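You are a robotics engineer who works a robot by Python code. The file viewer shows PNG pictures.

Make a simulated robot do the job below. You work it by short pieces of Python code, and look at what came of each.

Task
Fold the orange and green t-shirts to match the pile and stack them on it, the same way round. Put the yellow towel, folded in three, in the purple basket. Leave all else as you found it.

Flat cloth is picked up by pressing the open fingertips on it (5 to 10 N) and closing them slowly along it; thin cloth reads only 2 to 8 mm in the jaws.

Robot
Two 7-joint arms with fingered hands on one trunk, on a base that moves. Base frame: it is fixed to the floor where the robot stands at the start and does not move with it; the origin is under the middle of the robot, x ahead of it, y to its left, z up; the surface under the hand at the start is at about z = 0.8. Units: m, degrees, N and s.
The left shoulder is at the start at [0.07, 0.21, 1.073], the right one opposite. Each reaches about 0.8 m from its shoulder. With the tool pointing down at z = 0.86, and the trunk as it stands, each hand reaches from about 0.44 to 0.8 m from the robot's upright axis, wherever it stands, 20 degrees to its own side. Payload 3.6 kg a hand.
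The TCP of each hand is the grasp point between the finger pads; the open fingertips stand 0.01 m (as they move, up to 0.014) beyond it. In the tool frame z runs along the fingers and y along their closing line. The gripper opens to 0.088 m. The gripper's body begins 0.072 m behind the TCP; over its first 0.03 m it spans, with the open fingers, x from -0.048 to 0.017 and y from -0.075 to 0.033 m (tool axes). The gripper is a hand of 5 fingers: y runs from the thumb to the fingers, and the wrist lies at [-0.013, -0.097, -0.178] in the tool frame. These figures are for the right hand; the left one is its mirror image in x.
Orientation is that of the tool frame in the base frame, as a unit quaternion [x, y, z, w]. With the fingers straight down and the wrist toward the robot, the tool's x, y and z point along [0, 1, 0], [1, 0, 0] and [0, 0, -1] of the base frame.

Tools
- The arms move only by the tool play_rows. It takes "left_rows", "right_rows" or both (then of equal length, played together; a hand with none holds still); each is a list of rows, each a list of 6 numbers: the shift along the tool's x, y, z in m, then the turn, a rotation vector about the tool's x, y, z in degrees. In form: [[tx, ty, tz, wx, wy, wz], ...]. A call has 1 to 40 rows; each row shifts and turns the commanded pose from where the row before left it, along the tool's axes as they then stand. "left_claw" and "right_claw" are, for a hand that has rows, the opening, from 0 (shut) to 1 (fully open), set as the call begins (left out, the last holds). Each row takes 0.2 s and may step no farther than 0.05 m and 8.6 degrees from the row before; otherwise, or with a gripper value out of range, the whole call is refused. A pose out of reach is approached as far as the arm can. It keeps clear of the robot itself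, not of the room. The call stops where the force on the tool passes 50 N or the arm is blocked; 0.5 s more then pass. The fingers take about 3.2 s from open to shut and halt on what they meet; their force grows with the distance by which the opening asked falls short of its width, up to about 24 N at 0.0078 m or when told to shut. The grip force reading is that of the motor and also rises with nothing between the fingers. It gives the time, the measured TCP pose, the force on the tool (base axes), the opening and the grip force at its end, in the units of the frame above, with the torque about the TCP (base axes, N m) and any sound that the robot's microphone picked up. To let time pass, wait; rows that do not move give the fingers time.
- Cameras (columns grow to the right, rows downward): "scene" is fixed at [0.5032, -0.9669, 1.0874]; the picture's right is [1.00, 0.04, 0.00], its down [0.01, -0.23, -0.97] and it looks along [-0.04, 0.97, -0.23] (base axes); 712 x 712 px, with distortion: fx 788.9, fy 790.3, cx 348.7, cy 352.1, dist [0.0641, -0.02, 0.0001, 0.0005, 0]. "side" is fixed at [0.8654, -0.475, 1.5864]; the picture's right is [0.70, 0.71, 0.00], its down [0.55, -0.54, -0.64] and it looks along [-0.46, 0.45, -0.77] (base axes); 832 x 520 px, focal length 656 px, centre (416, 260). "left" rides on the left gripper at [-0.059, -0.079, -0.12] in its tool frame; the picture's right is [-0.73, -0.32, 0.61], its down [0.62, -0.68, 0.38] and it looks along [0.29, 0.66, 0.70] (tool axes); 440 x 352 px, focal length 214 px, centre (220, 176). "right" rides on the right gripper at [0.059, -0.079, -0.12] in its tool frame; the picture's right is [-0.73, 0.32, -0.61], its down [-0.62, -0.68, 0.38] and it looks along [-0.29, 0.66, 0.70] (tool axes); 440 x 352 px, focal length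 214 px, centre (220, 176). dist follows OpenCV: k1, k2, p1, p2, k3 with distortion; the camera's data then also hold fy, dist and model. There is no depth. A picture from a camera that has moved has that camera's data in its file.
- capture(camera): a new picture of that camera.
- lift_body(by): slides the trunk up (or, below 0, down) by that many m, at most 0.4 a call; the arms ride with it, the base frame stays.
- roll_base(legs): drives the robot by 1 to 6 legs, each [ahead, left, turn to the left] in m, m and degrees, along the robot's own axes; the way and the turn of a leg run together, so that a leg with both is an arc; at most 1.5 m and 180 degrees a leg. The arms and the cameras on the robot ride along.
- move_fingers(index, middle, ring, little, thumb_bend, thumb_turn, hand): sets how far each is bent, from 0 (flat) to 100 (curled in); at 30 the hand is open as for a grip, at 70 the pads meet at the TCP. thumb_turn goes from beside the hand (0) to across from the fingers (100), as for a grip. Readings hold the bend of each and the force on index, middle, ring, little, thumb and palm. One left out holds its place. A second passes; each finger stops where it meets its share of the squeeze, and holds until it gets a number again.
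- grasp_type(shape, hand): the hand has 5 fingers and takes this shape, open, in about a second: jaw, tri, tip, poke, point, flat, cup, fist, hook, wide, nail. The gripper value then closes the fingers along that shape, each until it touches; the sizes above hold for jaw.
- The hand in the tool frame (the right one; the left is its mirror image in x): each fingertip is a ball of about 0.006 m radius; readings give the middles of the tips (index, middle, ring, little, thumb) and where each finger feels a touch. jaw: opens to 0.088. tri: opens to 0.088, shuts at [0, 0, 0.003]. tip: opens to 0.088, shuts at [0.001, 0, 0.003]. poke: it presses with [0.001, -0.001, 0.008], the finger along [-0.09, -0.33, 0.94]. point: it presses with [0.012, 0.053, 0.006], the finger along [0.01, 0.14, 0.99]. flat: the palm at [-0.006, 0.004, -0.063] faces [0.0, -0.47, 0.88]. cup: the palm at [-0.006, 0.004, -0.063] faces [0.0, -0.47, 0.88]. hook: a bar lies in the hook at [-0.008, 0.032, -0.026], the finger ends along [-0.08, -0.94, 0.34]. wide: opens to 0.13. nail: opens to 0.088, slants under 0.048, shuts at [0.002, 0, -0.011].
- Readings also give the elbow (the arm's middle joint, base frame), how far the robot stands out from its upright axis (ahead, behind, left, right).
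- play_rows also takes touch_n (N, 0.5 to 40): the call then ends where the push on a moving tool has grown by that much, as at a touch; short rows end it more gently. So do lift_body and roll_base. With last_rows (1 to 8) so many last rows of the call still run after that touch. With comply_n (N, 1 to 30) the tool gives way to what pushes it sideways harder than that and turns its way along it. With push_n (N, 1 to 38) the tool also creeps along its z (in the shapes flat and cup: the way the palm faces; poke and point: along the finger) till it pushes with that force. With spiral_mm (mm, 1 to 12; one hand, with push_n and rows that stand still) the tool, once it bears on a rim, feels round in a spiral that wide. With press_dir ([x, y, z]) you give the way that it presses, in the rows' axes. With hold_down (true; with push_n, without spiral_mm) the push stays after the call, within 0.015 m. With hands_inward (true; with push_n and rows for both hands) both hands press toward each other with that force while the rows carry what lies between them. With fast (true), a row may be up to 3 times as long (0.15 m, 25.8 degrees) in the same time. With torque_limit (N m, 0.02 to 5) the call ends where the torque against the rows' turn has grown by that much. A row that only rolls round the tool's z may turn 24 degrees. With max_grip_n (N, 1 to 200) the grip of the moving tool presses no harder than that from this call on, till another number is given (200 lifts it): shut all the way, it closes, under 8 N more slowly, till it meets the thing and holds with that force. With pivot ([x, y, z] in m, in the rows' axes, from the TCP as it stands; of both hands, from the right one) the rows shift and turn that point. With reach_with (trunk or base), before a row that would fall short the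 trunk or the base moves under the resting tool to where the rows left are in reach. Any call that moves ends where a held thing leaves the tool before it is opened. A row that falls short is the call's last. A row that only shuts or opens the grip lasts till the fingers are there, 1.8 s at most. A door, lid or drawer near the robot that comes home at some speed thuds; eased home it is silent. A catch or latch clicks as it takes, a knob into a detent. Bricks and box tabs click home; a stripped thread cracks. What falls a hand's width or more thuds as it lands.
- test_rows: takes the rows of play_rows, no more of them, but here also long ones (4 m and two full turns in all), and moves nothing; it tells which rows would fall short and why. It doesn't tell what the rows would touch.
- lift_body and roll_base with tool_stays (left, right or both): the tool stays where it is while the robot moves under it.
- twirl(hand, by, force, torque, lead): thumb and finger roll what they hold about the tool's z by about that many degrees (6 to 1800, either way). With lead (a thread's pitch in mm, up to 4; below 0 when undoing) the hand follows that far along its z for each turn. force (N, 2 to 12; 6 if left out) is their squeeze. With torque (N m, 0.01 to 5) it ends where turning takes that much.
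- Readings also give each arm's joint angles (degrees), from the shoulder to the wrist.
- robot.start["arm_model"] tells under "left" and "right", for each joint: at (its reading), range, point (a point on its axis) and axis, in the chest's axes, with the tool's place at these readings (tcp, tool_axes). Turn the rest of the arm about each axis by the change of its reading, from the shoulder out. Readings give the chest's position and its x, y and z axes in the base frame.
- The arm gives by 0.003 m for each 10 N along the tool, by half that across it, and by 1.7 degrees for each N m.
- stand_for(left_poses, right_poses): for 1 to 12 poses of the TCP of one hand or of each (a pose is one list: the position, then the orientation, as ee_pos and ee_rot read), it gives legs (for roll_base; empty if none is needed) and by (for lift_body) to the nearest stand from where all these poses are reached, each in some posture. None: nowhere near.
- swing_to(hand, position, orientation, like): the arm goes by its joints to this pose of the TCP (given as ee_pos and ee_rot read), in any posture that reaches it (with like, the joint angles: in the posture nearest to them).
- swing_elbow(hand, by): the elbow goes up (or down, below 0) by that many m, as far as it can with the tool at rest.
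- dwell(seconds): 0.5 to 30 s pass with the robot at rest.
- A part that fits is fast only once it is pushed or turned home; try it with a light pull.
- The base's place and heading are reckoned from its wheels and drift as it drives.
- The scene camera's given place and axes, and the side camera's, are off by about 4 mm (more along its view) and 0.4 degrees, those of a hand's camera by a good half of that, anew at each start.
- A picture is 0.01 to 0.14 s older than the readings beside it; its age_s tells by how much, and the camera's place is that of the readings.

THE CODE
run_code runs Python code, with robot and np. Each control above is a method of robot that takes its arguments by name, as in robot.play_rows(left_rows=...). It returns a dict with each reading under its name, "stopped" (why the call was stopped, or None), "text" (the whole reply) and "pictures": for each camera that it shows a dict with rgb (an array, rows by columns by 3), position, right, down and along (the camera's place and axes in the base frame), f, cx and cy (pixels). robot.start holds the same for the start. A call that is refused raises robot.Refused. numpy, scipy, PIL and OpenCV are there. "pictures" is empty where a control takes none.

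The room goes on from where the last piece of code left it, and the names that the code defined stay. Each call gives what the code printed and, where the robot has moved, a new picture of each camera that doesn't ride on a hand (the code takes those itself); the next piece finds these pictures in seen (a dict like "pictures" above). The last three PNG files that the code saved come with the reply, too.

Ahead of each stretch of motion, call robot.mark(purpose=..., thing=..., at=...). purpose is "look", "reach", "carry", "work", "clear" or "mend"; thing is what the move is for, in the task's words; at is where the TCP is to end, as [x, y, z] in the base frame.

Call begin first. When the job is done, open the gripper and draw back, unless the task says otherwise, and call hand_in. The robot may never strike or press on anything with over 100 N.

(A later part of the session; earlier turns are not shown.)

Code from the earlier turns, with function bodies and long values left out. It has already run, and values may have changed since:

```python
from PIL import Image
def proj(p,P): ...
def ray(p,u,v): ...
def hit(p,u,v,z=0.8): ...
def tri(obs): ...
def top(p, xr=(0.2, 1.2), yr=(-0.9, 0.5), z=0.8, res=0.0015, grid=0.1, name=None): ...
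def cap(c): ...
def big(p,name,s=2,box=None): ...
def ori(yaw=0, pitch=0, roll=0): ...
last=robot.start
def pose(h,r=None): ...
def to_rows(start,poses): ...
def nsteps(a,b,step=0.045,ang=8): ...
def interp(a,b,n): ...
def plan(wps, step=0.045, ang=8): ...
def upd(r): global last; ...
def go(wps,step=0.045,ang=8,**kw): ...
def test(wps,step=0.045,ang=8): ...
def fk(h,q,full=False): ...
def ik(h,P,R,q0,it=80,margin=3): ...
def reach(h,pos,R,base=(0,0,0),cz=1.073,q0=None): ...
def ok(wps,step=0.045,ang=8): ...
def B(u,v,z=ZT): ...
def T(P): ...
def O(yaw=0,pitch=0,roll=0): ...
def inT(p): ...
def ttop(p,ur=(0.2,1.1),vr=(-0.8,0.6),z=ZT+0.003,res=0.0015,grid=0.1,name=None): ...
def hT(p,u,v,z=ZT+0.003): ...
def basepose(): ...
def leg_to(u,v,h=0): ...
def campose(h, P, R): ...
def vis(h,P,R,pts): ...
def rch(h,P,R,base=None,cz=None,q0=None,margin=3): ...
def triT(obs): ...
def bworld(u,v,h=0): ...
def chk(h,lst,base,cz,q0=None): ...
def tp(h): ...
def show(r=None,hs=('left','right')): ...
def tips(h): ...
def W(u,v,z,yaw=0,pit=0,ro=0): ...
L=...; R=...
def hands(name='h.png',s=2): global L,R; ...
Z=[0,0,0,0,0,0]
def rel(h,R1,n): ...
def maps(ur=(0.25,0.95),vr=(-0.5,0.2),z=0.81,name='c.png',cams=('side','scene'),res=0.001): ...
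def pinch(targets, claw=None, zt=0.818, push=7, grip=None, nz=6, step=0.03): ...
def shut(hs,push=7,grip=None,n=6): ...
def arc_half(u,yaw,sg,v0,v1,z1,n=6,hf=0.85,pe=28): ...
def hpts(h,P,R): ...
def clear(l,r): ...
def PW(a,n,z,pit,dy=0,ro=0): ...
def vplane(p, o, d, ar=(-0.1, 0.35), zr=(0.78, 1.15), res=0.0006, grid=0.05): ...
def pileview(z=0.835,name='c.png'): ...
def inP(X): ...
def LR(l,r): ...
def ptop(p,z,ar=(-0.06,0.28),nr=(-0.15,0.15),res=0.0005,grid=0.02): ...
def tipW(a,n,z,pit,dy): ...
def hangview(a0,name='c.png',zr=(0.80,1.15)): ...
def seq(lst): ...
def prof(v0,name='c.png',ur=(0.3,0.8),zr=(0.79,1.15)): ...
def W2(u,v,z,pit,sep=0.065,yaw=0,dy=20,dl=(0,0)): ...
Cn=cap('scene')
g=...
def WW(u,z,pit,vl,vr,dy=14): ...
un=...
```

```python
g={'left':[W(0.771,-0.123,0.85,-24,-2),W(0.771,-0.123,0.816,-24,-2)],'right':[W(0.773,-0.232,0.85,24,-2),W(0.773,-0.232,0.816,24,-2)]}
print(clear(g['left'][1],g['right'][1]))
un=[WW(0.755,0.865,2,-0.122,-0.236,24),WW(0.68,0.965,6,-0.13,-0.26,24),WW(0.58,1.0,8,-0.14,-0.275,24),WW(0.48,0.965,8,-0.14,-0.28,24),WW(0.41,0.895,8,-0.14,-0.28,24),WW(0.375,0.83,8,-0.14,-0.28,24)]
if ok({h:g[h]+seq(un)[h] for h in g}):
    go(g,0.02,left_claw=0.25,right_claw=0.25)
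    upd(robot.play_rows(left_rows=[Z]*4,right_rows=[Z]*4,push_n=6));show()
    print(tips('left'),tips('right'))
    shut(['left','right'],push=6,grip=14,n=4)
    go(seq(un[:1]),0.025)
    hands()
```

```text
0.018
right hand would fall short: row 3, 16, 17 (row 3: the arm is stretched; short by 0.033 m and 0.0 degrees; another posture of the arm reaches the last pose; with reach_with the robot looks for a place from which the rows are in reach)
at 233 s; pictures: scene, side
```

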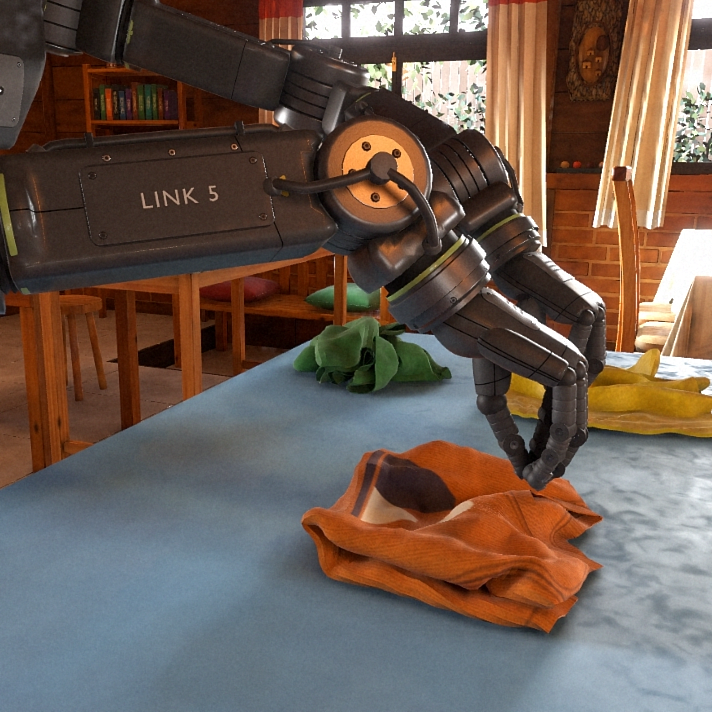

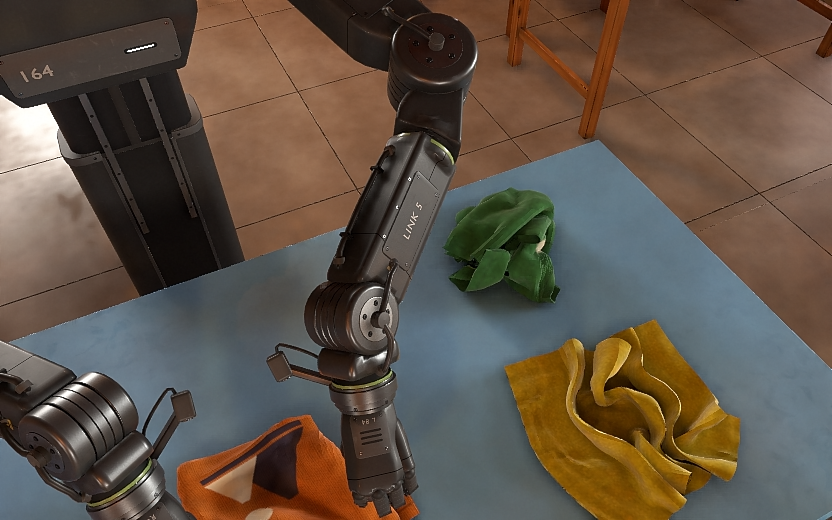

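```python
upd(robot.roll_base(legs=[leg_to(0.132,-0.20)]));show()
g={'left':[W(0.771,-0.123,0.85,-24,-2),W(0.771,-0.123,0.816,-24,-2)],'right':[W(0.773,-0.234,0.85,24,-2),W(0.773,-0.234,0.816,24,-2)]}
un=[WW(0.755,0.865,2,-0.122,-0.238,24),WW(0.69,0.955,6,-0.13,-0.25,24),WW(0.64,0.985,8,-0.135,-0.265,24)]
if ok({h:g[h]+seq(un)[h] for h in g}):
    go(g,0.02,left_claw=0.25,right_claw=0.25)
    upd(robot.play_rows(left_rows=[Z]*4,right_rows=[Z]*4,push_n=6));show()
    print(tips('left'),tips('right'))
    shut(['left','right'],push=6,grip=14,n=4)
    go(seq(un[:1]),0.025)
    hands()
```

```text
t 235.1 stopped None base [ 0.129 -0.199 -0.15 ] cz 1.2504
  left [ 0.7826 -0.0964  0.9012] F [ 0.6 -0.6 -0.7] open 0.0 g 2.8 ff [0.1, 0.0, 0.0, 0.1, 0.0, 0.0] q [72, 28, -94, 74, 44, -43, 53]
  right [ 0.782  -0.2668  0.9007] F [ 0.4 -1.  -0.7] open 0.0 g 2.8 ff [0.1, 0.0, 0.1, 0.0, 0.0, 0.1] q [47, 16, -50, 72, 25, -59, 29]
t 236.8 stopped None base [ 0.129 -0.199 -0.15 ] cz 1.2504
  left [ 0.7716 -0.1228  0.8154] F [-0.6  0.2  0.2] open 0.0198 g 0.0 ff [0.0, 0.0, 0.1, 0.0, 0.0, 0.0] q [66, 18, -96, 56, 59, -34, 30]
  right [ 0.7738 -0.2338  0.815 ] F [-0.1 -0.8  0.2] open 0.0231 g 0.1 ff [0.1, 0.1, 0.1, 0.1, 0.0, 0.0] q [48, 7, -53, 50, 34, -48, 12]
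t 238.2 stopped None base [ 0.129 -0.199 -0.15 ] cz 1.2505
  left [ 0.7718 -0.1235  0.8106] F [-0.3  0.4  9.4] open 0.0213 g 0.0 ff [3.0, 0.3, 0.0, 0.0, 0.0, 0.0] q [65, 17, -96, 53, 60, -33, 28]
  right [ 0.7736 -0.234   0.8118] F [ 0.2 -0.9  5.1] open 0.0209 g 0.1 ff [0.0, 0.0, 0.1, 0.1, 0.0, 0.0] q [48, 6, -53, 48, 34, -47, 11]
[[ 0.7845 -0.1338  0.8066]
 [ 0.7911 -0.1226  0.8068]
 [ 0.7966 -0.1096  0.8103]
 [ 0.8045 -0.0981  0.8191]
 [ 0.7561 -0.1147  0.8078]] [[ 0.7873 -0.2227  0.8072]
 [ 0.7927 -0.2349  0.8079]
 [ 0.7988 -0.2479  0.8116]
 [ 0.806  -0.2588  0.8209]
 [ 0.758  -0.2408  0.8087]]
t 241.1 stopped None base [ 0.129 -0.199 -0.15 ] cz 1.2505
  left [ 0.7715 -0.1227  0.8107] F [0.4 0.4 6.4] open 0.0 g 13.8 ff [0.0, 0.0, 0.0, 0.1, 0.1, 0.1] q [65, 17, -96, 54, 60, -33, 29]
  right [ 0.7744 -0.2334  0.8109] F [ 1.  -0.9  6.8] open 0.0 g 14.3 ff [0.0, 0.1, 0.0, 0.0, 0.0, 0.1] q [48, 6, -53, 48, 34, -46, 11]
t 242.6 stopped None base [ 0.129 -0.199 -0.15 ] cz 1.2503
  left [ 0.7546 -0.1215  0.8628] F [-0.8 -0.3 -0.8] open 0.0 g 2.8 ff [0.0, 0.0, 0.0, 0.0, 0.0, 0.0] q [67, 27, -93, 74, 46, -39, 43]
  right [ 0.754  -0.2385  0.8619] F [ 0.1 -0.9 -0.4] open 0.0 g 3.1 ff [0.0, 0.0, 0.0, 0.1, 0.1, 0.0] q [44, 14, -52, 71, 30, -56, 19]
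at 243 s; pictures: scene, side, h.png
```

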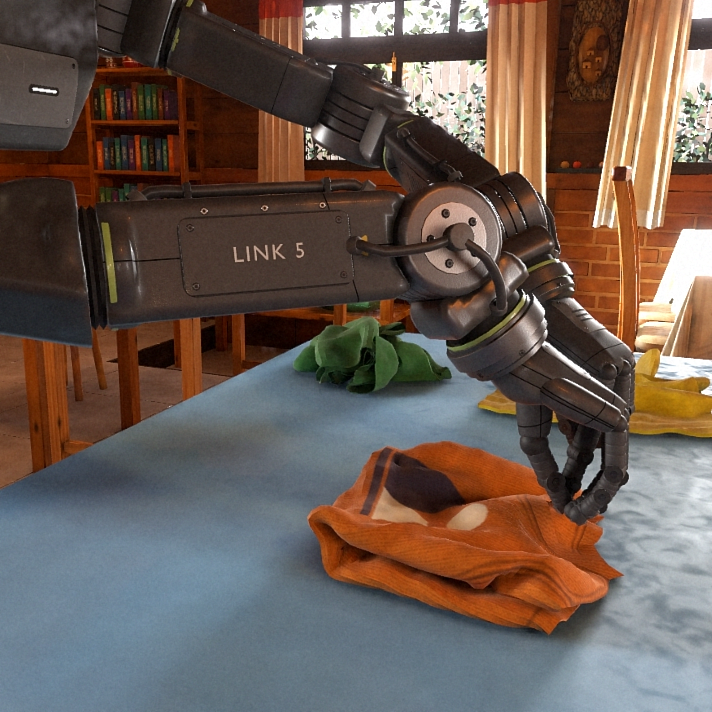

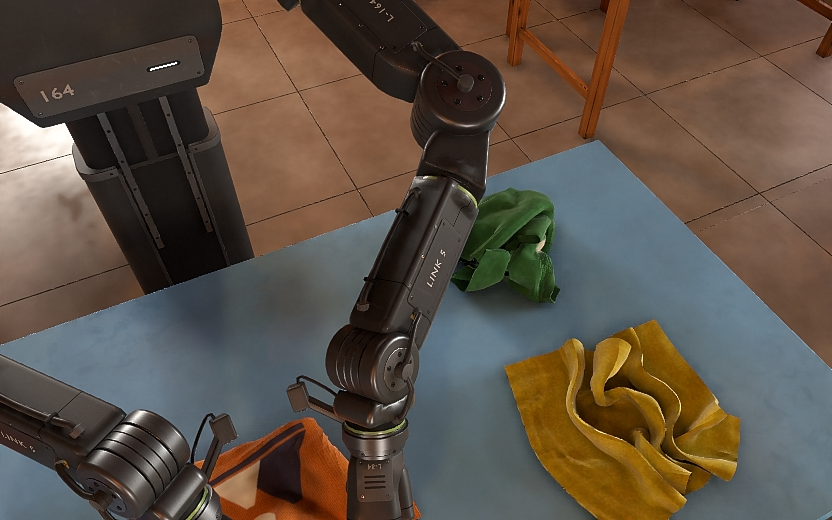

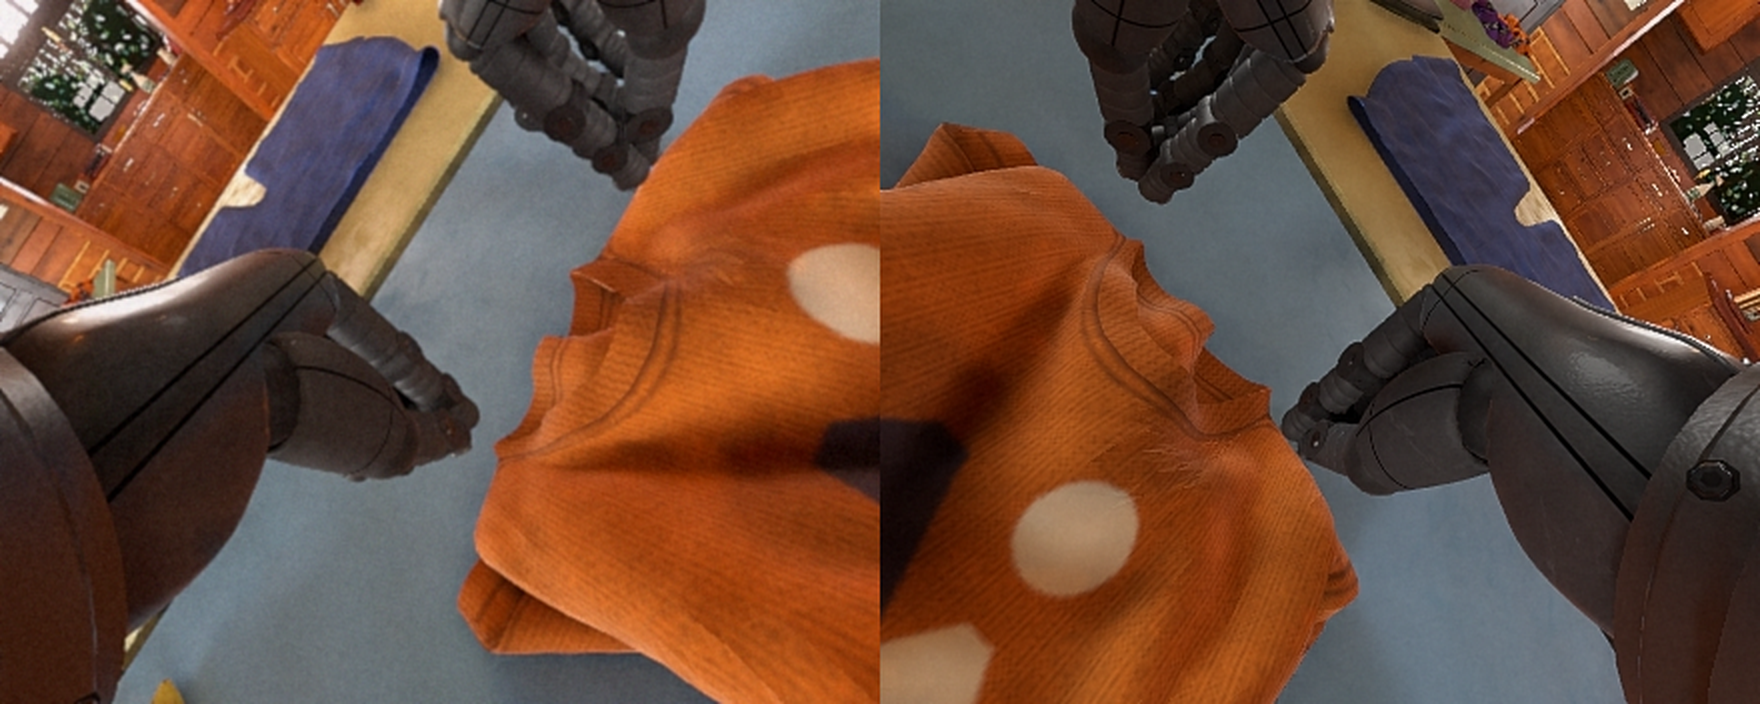

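```python
Image.fromarray(np.hstack([ttop(p,(0.66,0.84),(-0.36,-0.02),z=0.81,res=0.0005,grid=0.02) for p in (L,R)])).save('c.png')
print(hT(cap('scene'),579,603,0.808),hT(cap('scene'),548,632,0.803))
```

```text
[ 0.7595 -0.2625  0.808 ] [ 0.7442 -0.2953  0.803 ]
at 243 s; pictures: c.png
```

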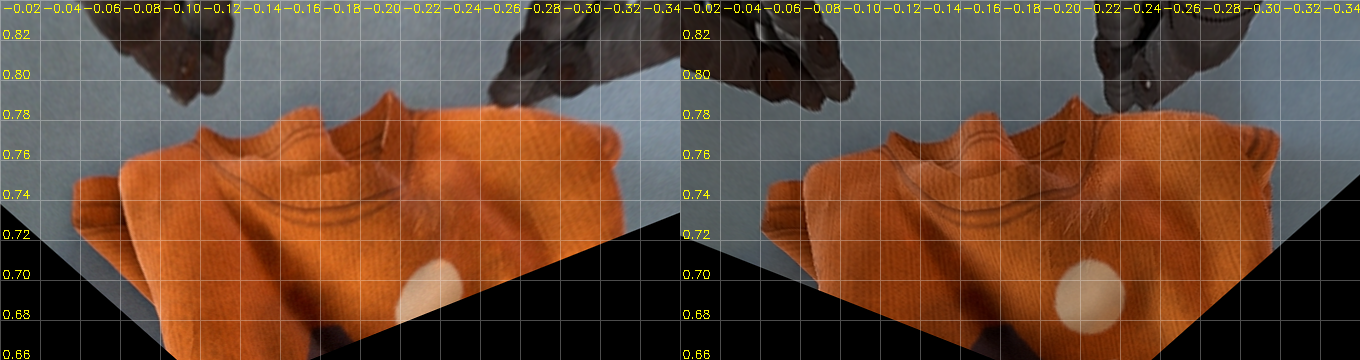

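```python
upd(robot.lift_body(by=-0.09,tool_stays='both'));show()
g={'left':[W(0.739,-0.113,0.84,-10,-13),W(0.739,-0.113,0.82,-10,-13)],'right':[W(0.753,-0.25,0.84,12,-13),W(0.753,-0.25,0.82,12,-13)]}
e={'left':[W(0.785,-0.108,0.816,-10,-13)],'right':[W(0.793,-0.255,0.816,12,-13)]}
print(clear(g['left'][1],g['right'][1]))
if ok({h:g[h]+e[h] for h in g}):
    go(g,0.012,left_claw=0.42,right_claw=0.42)
    upd(robot.play_rows(left_rows=[Z]*4,right_rows=[Z]*4,push_n=4));show()
    print(tips('left'),tips('right'))
    e={h:[(np.r_[e[h][0][0][:2],pose(h)[0][2]-0.0005],e[h][0][1])] for h in e}
    go(e,0.008,push_n=4)
    hands()
```

```text
t 245.4 stopped None base [ 0.129 -0.199 -0.15 ] cz 1.1603
  left [ 0.7552 -0.1222  0.863 ] F [-0.3 -0.7 -0.2] open 0.0 g 3.2 ff [0.0, 0.1, 0.0, 0.1, 0.0, 0.1] q [77, 32, -92, 84, 54, -47, 42]
  right [ 0.7543 -0.2381  0.8627] F [ 0.3 -0.1 -0.7] open 0.0 g 3.8 ff [0.1, 0.1, 0.0, 0.1, 0.0, 0.0] q [50, 17, -50, 81, 34, -69, 21]
-0.002
t 247.4 stopped None base [ 0.129 -0.199 -0.15 ] cz 1.1598
  left [ 0.7384 -0.1123  0.8199] F [-0.6  0.3  1.5] open 0.0361 g 0.1 ff [0.1, 0.1, 0.0, 0.1, 0.1, 0.1] q [76, 24, -94, 74, 62, -60, 48]
  right [ 0.7528 -0.2503  0.8195] F [0.1 0.8 0.8] open 0.0354 g 0.0 ff [0.0, 0.0, 0.0, 0.0, 0.1, 0.1] q [59, 14, -62, 66, 42, -73, 33]
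t 248.4 stopped None base [ 0.129 -0.199 -0.15 ] cz 1.1599
  left [ 0.7385 -0.1128  0.8181] F [-0.9  0.8  1.8] open 0.0361 g 0.1 ff [0.0, 0.1, 0.0, 0.0, 0.1, 0.1] q [76, 24, -94, 74, 62, -60, 48]
  right [ 0.7525 -0.2505  0.8173] F [1.4 1.2 4. ] open 0.0354 g 0.2 ff [0.0, 0.1, 0.1, 0.0, 0.0, 0.0] q [59, 14, -62, 66, 41, -72, 33]
[[ 0.7602 -0.1213  0.8084]
 [ 0.7636 -0.1079  0.8091]
 [ 0.7659 -0.0942  0.8124]
 [ 0.773  -0.0821  0.8216]
 [ 0.7144 -0.1089  0.8216]] [[ 0.7745 -0.2409  0.8085]
 [ 0.7769 -0.2544  0.8076]
 [ 0.7805 -0.2681  0.8121]
 [ 0.787  -0.2798  0.8218]
 [ 0.7281 -0.256   0.8198]]
t 250.4 stopped None base [ 0.129 -0.199 -0.15 ] cz 1.16
  left [ 0.783  -0.1081  0.8159] F [-3.4  0.2  8.7] open 0.0352 g 0.0 ff [0.0, 0.0, 0.1, 0.1, 0.0, 0.1] q [75, 17, -91, 55, 67, -57, 35]
  right [ 0.7912 -0.2543  0.8166] F [-2.3  0.2 11. ] open 0.0341 g 0.2 ff [0.0, 0.0, 0.1, 0.0, 0.0, 0.0] q [64, 6, -60, 46, 44, -66, 23]
at 251 s; pictures: scene, side, h.png
```

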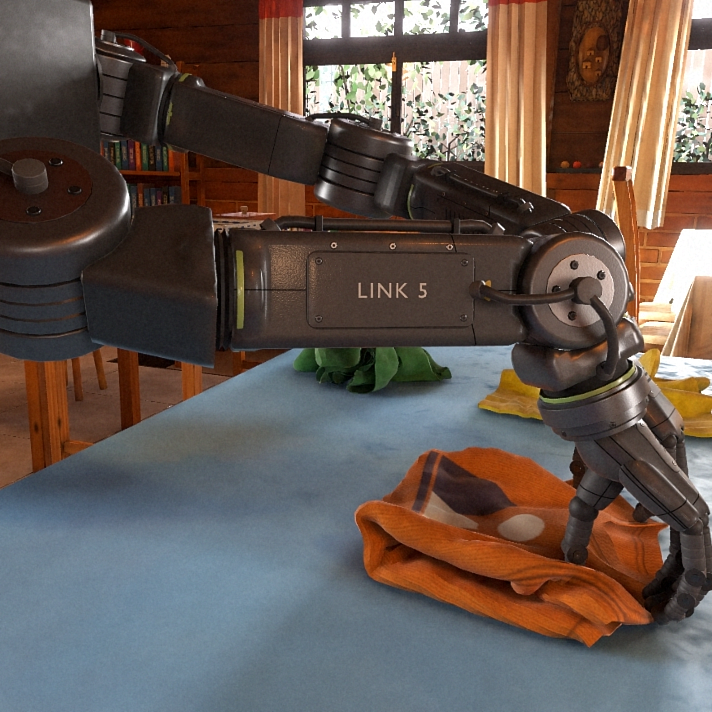

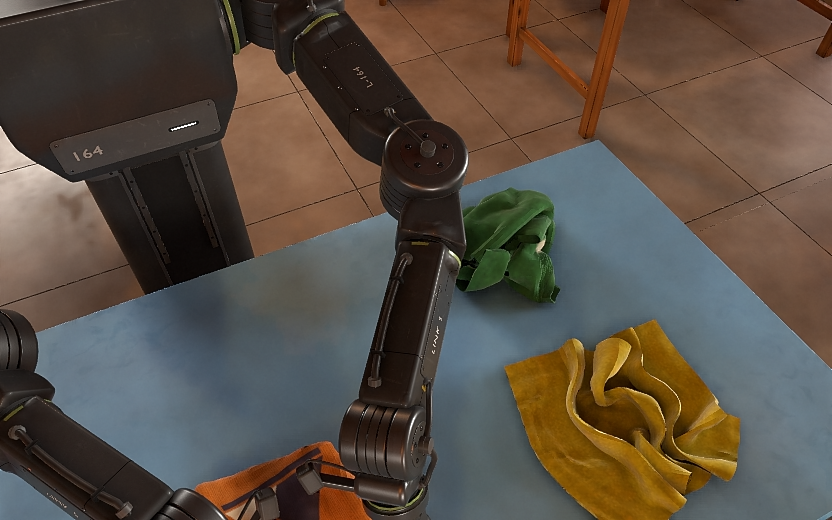

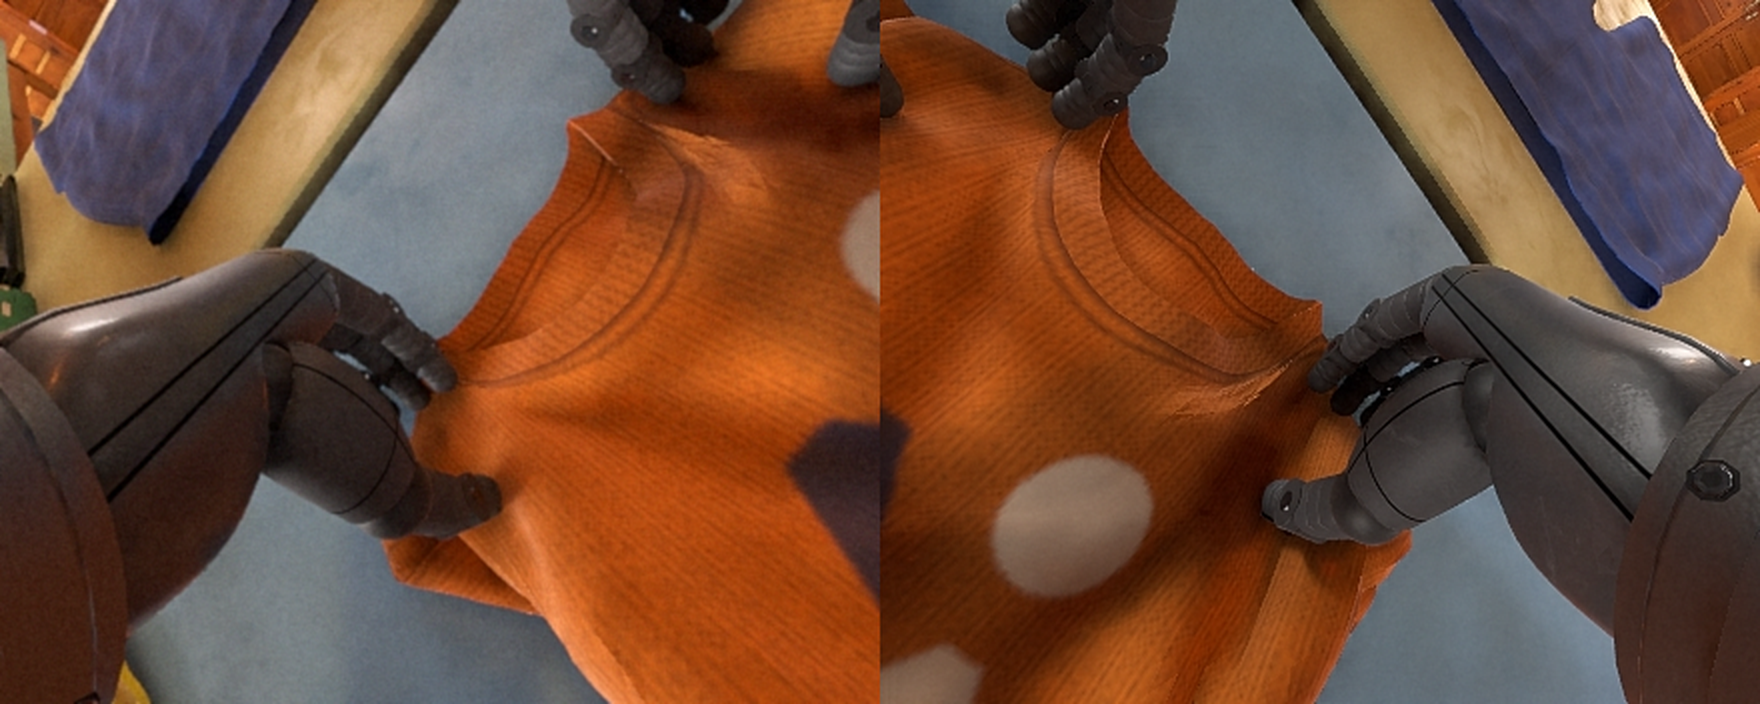

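```python
def about_tip(h,yaw,pit,k=0,dz=0):
    P,Rr=pose(h);off=np.array(last[h+'_fingertips'][k]);R1=O(yaw,pit)
    return (P+Rr.apply(off)-R1.apply(off)+[0,0,dz],R1)
w={'left':[about_tip('left',-14,-1,0,-0.0005)],'right':[about_tip('right',16,-1,0,-0.0005)]}
print(clear(w['left'][0],w['right'][0]))
go(w,0.01,4)
upd(robot.play_rows(left_rows=[Z]*2,right_rows=[Z]*2,push_n=7));show()
print(tips('left'),tips('right'))
shut(['left','right'],push=7,grip=14,n=5)
go(seq([WW(0.765,0.87,2,-0.108,-0.256,17)]),0.02)
hands()
```

```text
0.032
t 252.4 stopped None base [ 0.129 -0.199 -0.15 ] cz 1.16
  left [ 0.7816 -0.1067  0.8138] F [-4.3  0.  14. ] open 0.0378 g 12.7 ff [0.1, 0.1, 0.1, 0.0, 0.1, 0.0] q [72, 24, -92, 68, 53, -47, 45]
  right [ 0.7899 -0.256   0.8139] F [-4.3 -0.1 14. ] open 0.0374 g 12.4 ff [0.0, 0.1, 0.1, 0.0, 0.0, 0.0] q [58, 14, -61, 61, 38, -59, 27]
t 253.7 stopped None base [ 0.129 -0.199 -0.15 ] cz 1.1599
  left [ 0.7838 -0.107   0.8136] F [ 0.8 -0.7 10.8] open 0.026 g 0.7 ff [0.0, 0.0, 0.0, 0.0, 0.1, 0.0] q [72, 24, -92, 69, 53, -47, 45]
  right [ 0.7914 -0.2559  0.8141] F [1.  0.4 9.7] open 0.0238 g 0.8 ff [0.0, 0.0, 0.1, 0.1, 0.0, 0.0] q [57, 14, -61, 62, 38, -59, 28]
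[[ 0.8022 -0.1165  0.8107]
 [ 0.8047 -0.1034  0.81  ]
 [ 0.8047 -0.0873  0.813 ]
 [ 0.8085 -0.0758  0.8226]
 [ 0.7724 -0.1043  0.8131]] [[ 0.8066 -0.2459  0.8101]
 [ 0.8121 -0.2597  0.8104]
 [ 0.8113 -0.2736  0.8143]
 [ 0.8159 -0.2866  0.8238]
 [ 0.78   -0.2595  0.8134]]
t 255.7 stopped None base [ 0.129 -0.199 -0.15 ] cz 1.16
  left [ 0.7837 -0.1061  0.8123] F [-0.2 -0.6  8.7] open 0.0114 g 13.7 ff [0.1, 0.0, 0.1, 0.1, 0.0, 0.0] q [72, 25, -92, 69, 52, -47, 46]
  right [ 0.7912 -0.2566  0.8136] F [-0.5  0.7  7.3] open 0.0101 g 13.5 ff [0.0, 0.0, 0.0, 0.1, 0.1, 0.1] q [57, 14, -61, 62, 38, -59, 28]
t 257.4 stopped None base [ 0.129 -0.199 -0.15 ] cz 1.1598
  left [ 0.7647 -0.1077  0.8657] F [-0.1 -0.7 -0.8] open 0.0092 g 14.2 ff [0.0, 0.1, 0.0, 0.0, 0.1, 0.0] q [76, 31, -90, 83, 51, -52, 47]
  right [ 0.7649 -0.2562  0.8665] F [ 0.1 -0.2 -0.2] open 0.0086 g 13.9 ff [0.0, 0.1, 0.0, 0.0, 0.0, 0.0] q [56, 21, -59, 81, 35, -66, 33]
at 258 s; pictures: scene, side, h.png
```

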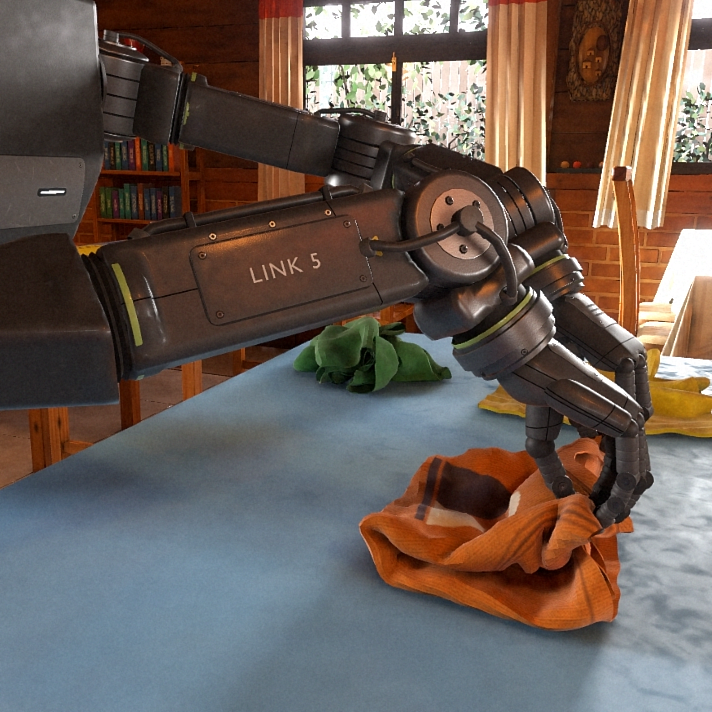

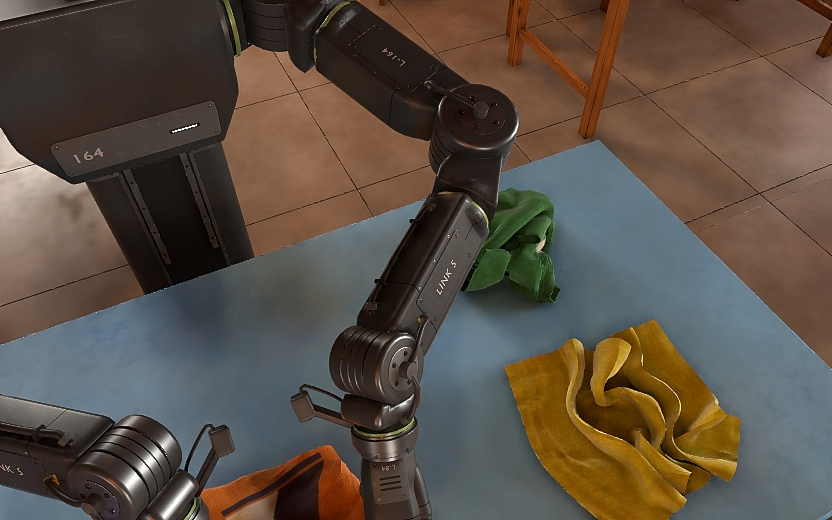

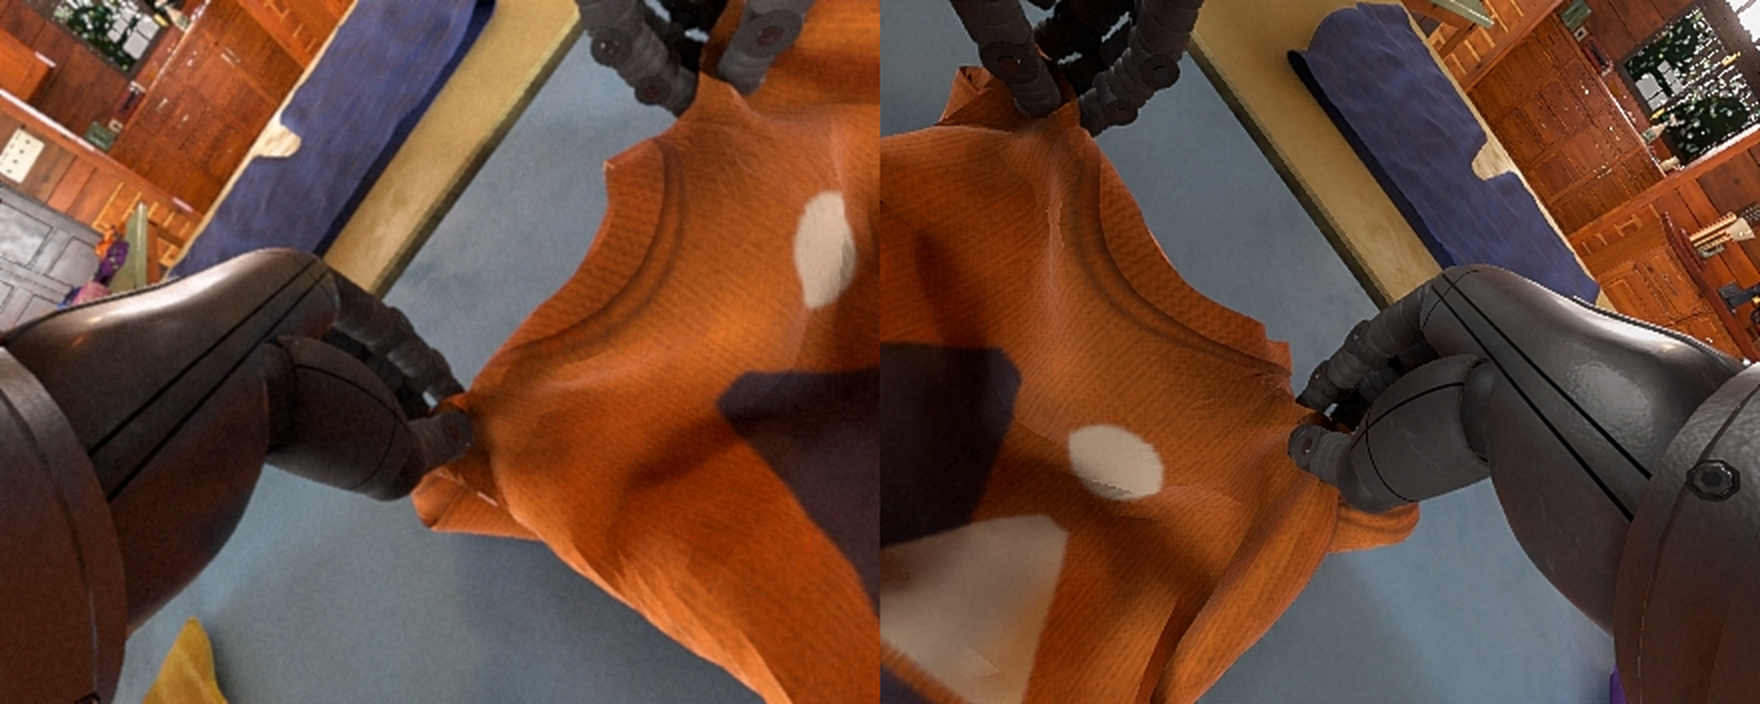

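```python
w=seq([WW(0.70,0.95,5,-0.112,-0.268,17)])
if ok(w,0.025): go(w,0.025)
hands()
```

```text
t 259.9 stopped None base [ 0.129 -0.199 -0.15 ] cz 1.1604
  left [ 0.7003 -0.1126  0.9496] F [ 0.2 -1.3 -0.8] open 0.0092 g 13.9 ff [0.1, 0.0, 0.0, 0.0, 0.1, 0.1] q [82, 41, -88, 107, 49, -63, 59]
  right [ 0.6996 -0.2677  0.9497] F [ 0.  -0.3 -0.3] open 0.0086 g 14.0 ff [0.0, 0.0, 0.0, 0.0, 0.0, 0.1] q [66, 34, -67, 106, 41, -75, 49]
at 260 s; pictures: scene, side, h.png
```

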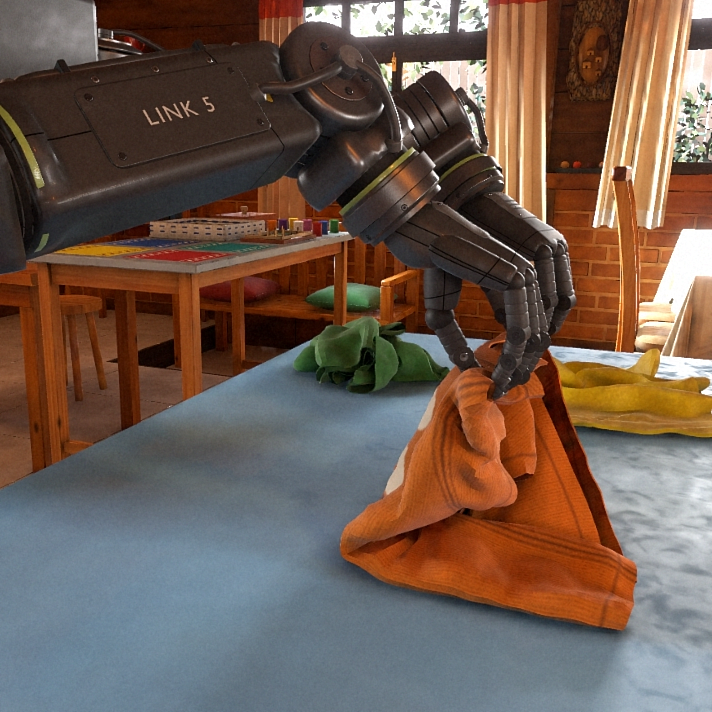

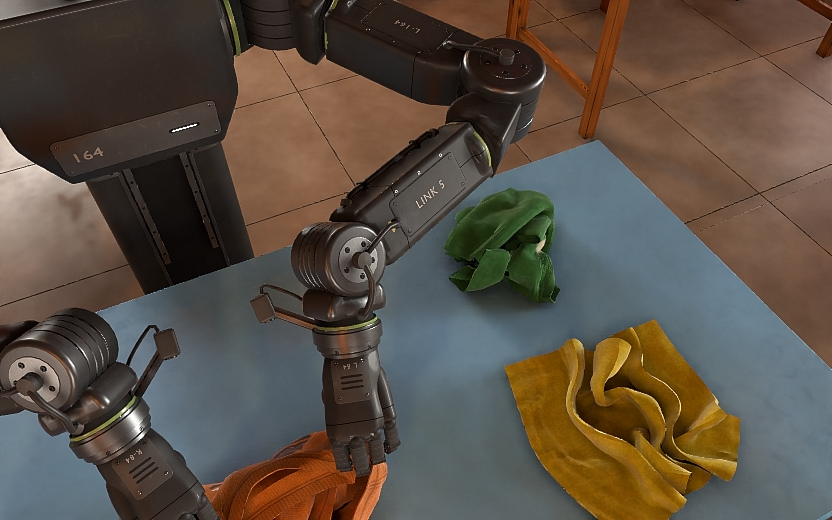

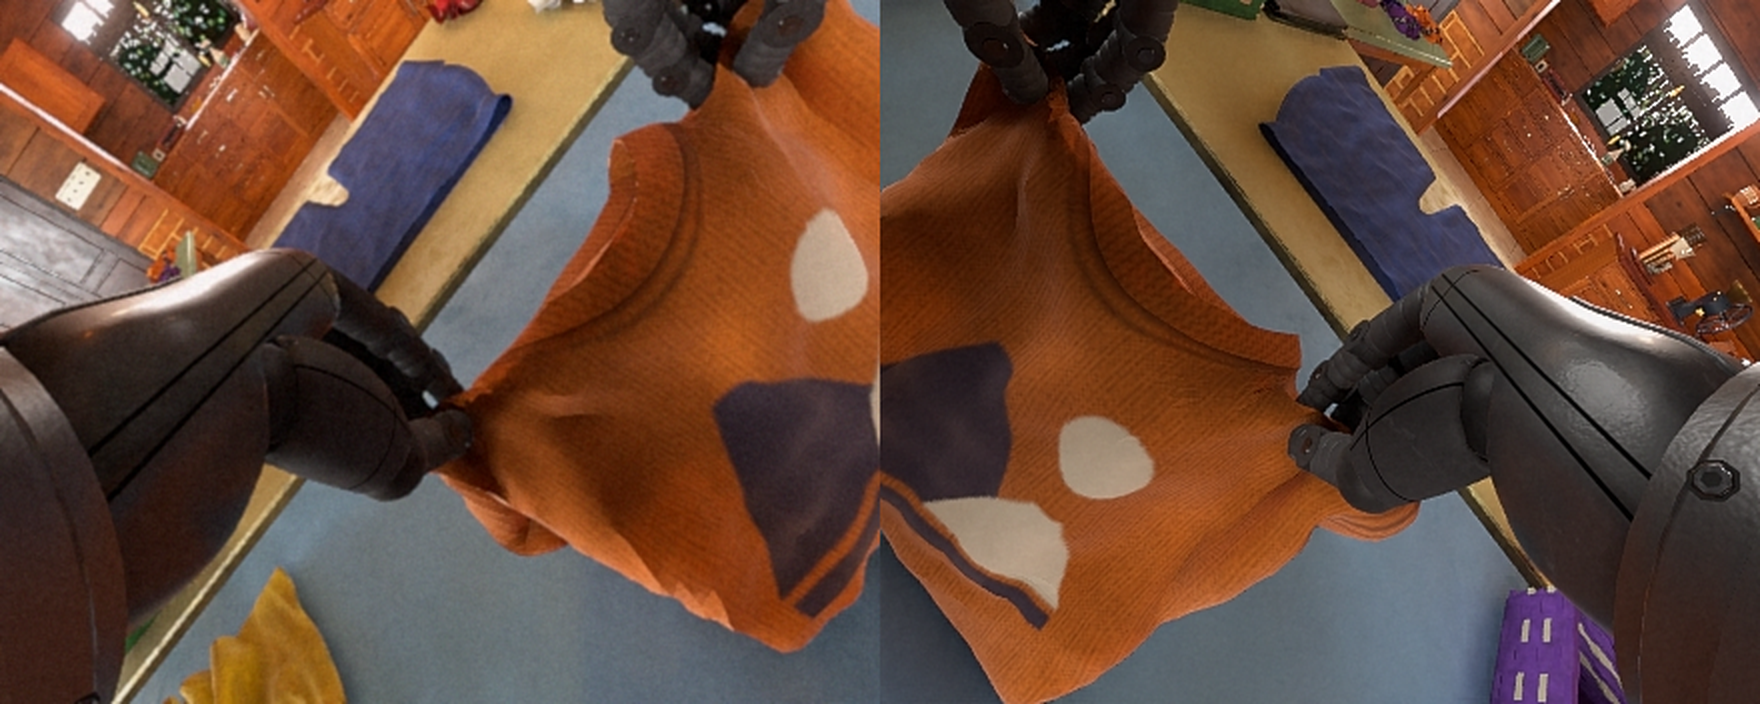

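```python
upd(robot.play_rows(left_rows=[Z]*3,left_claw=0.17));show(hs=('left',))
big(cap('scene'),'a.png',2,(300,250,712,680))
upd(robot.play_rows(left_rows=[Z]*3,left_claw=0));show(hs=('left',))
hands()
```

```text
t 261.4 stopped None base [ 0.129 -0.199 -0.15 ] cz 1.1604
  left [ 0.7002 -0.112   0.9498] F [ 0.  -0.7 -0.2] open 0.0152 g 0.0 ff [0.0, 0.0, 0.0, 0.1, 0.0, 0.0] q [82, 41, -88, 108, 49, -64, 59]
t 263.6 stopped None base [ 0.129 -0.199 -0.15 ] cz 1.1604
  left [ 0.7002 -0.1121  0.9498] F [ 0.3 -0.9  0. ] open 0.0 g 2.6 ff [0.0, 0.0, 0.0, 0.0, 0.0, 0.0] q [82, 41, -88, 108, 49, -64, 59]
at 264 s; pictures: scene, side, a.png, h.png
```

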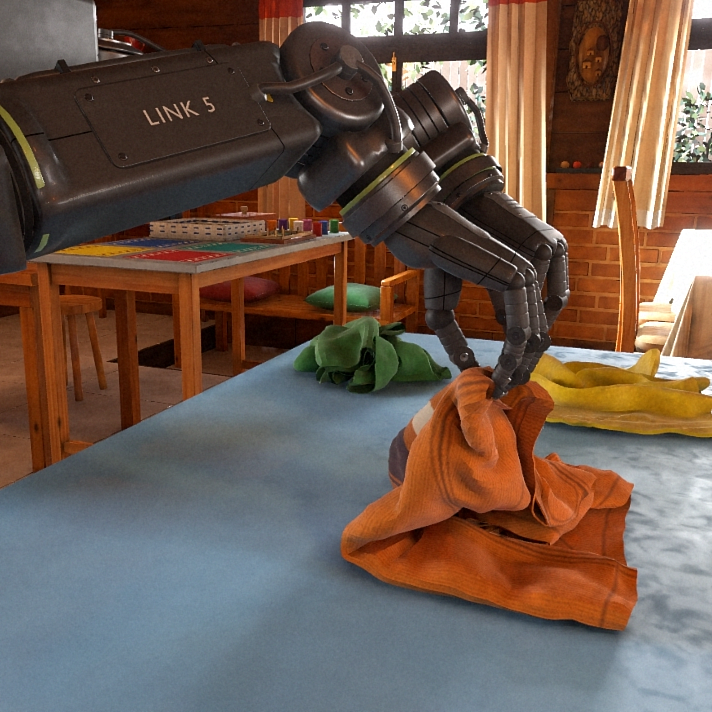

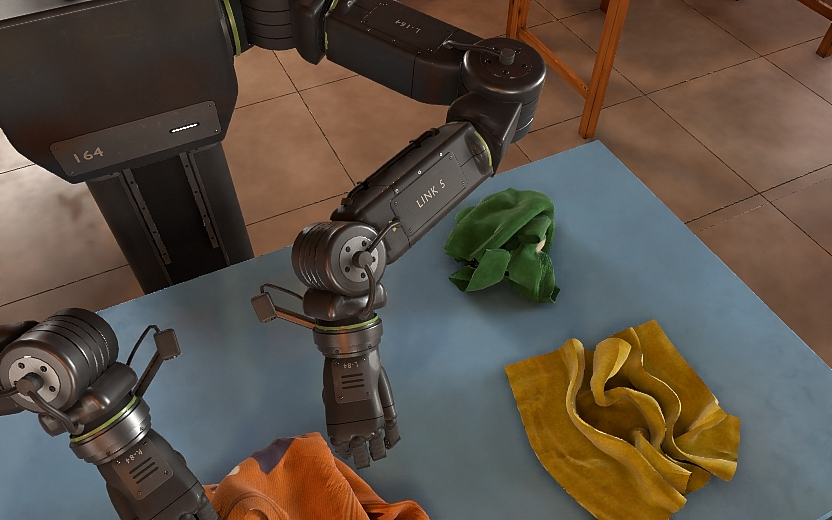

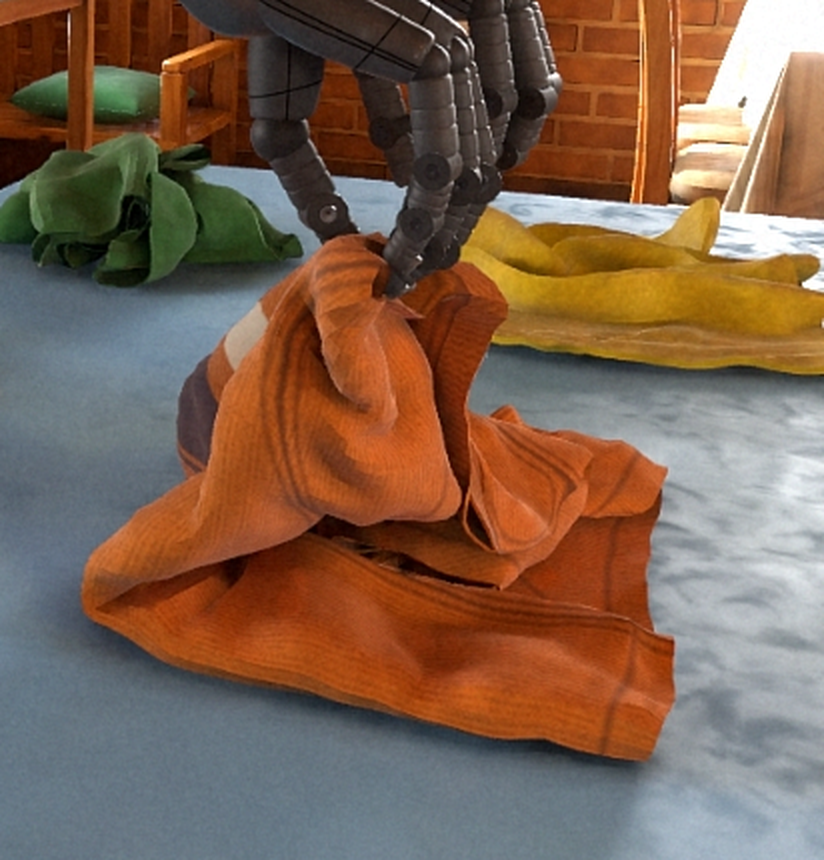

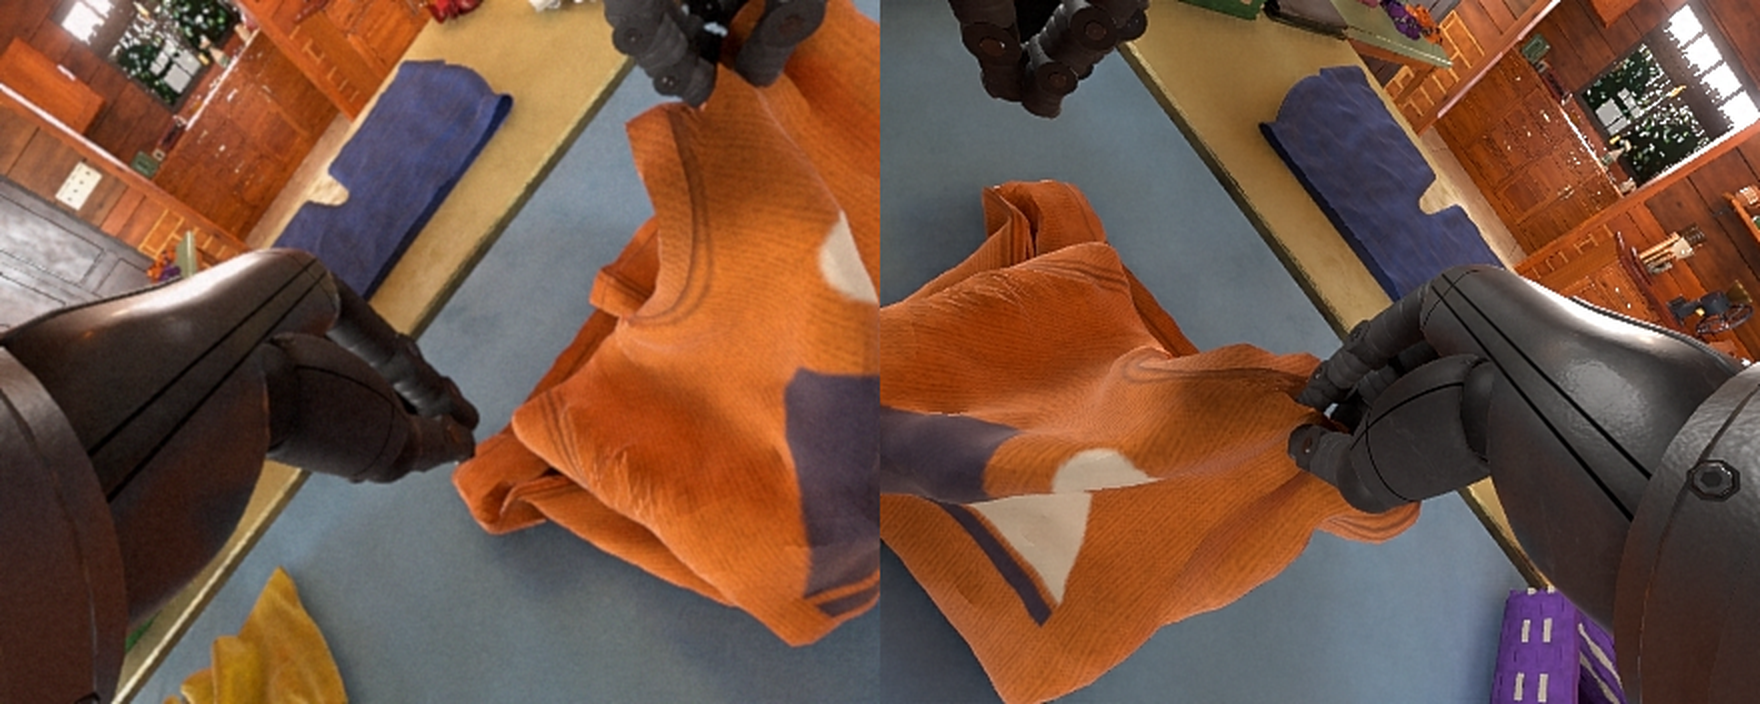

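```python
upd(robot.lift_body(by=0.06))
upd(robot.roll_base(legs=[leg_to(0.01,-0.20)]));show()
wr=[W(0.50,-0.275,0.975,15,8),W(0.435,-0.28,0.91,12,10),W(0.395,-0.28,0.845,10,12)]
wl=[W(0.55,-0.07,1.0,-25,3),W(0.52,-0.05,0.99,-30,2),W(0.50,-0.03,0.98,-35,0)]
if ok({'left':wl,'right':wr},0.03):
    go({'left':wl,'right':wr},0.03,left_claw=0.45)
    hands();maps((0.28,0.88),(-0.5,0.1),z=0.815)
```

```text
t 269.5 stopped None base [ 0.011 -0.199 -0.25 ] cz 1.2201
  left [ 0.5789 -0.1124  1.0108] F [ 0.1 -1.1 -0.4] open 0.0 g 2.8 ff [0.1, 0.0, 0.1, 0.0, 0.0, 0.0] q [82, 41, -88, 108, 49, -64, 59]
  right [ 0.5792 -0.268   1.0104] F [ 0.4 -0.7 -0.2] open 0.0086 g 14.1 ff [0.0, 0.0, 0.0, 0.0, 0.0, 0.0] q [66, 34, -67, 106, 41, -75, 49]
t 272.7 stopped None base [ 0.011 -0.199 -0.25 ] cz 1.22
  left [ 0.5012 -0.0304  0.9795] F [ 0.3 -0.3 -0.1] open 0.0383 g 0.2 ff [0.0, 0.0, 0.0, 0.0, 0.0, 0.1] q [80, 62, -91, 120, 63, -51, 31]
  right [ 0.3963 -0.2798  0.8444] F [-0.  -1.2 -0.1] open 0.0086 g 13.9 ff [0.0, 0.0, 0.0, 0.0, 0.0, 0.0] q [44, 44, -94, 131, -8, -79, 87]
at 273 s; pictures: scene, side, h.png, c.png
```

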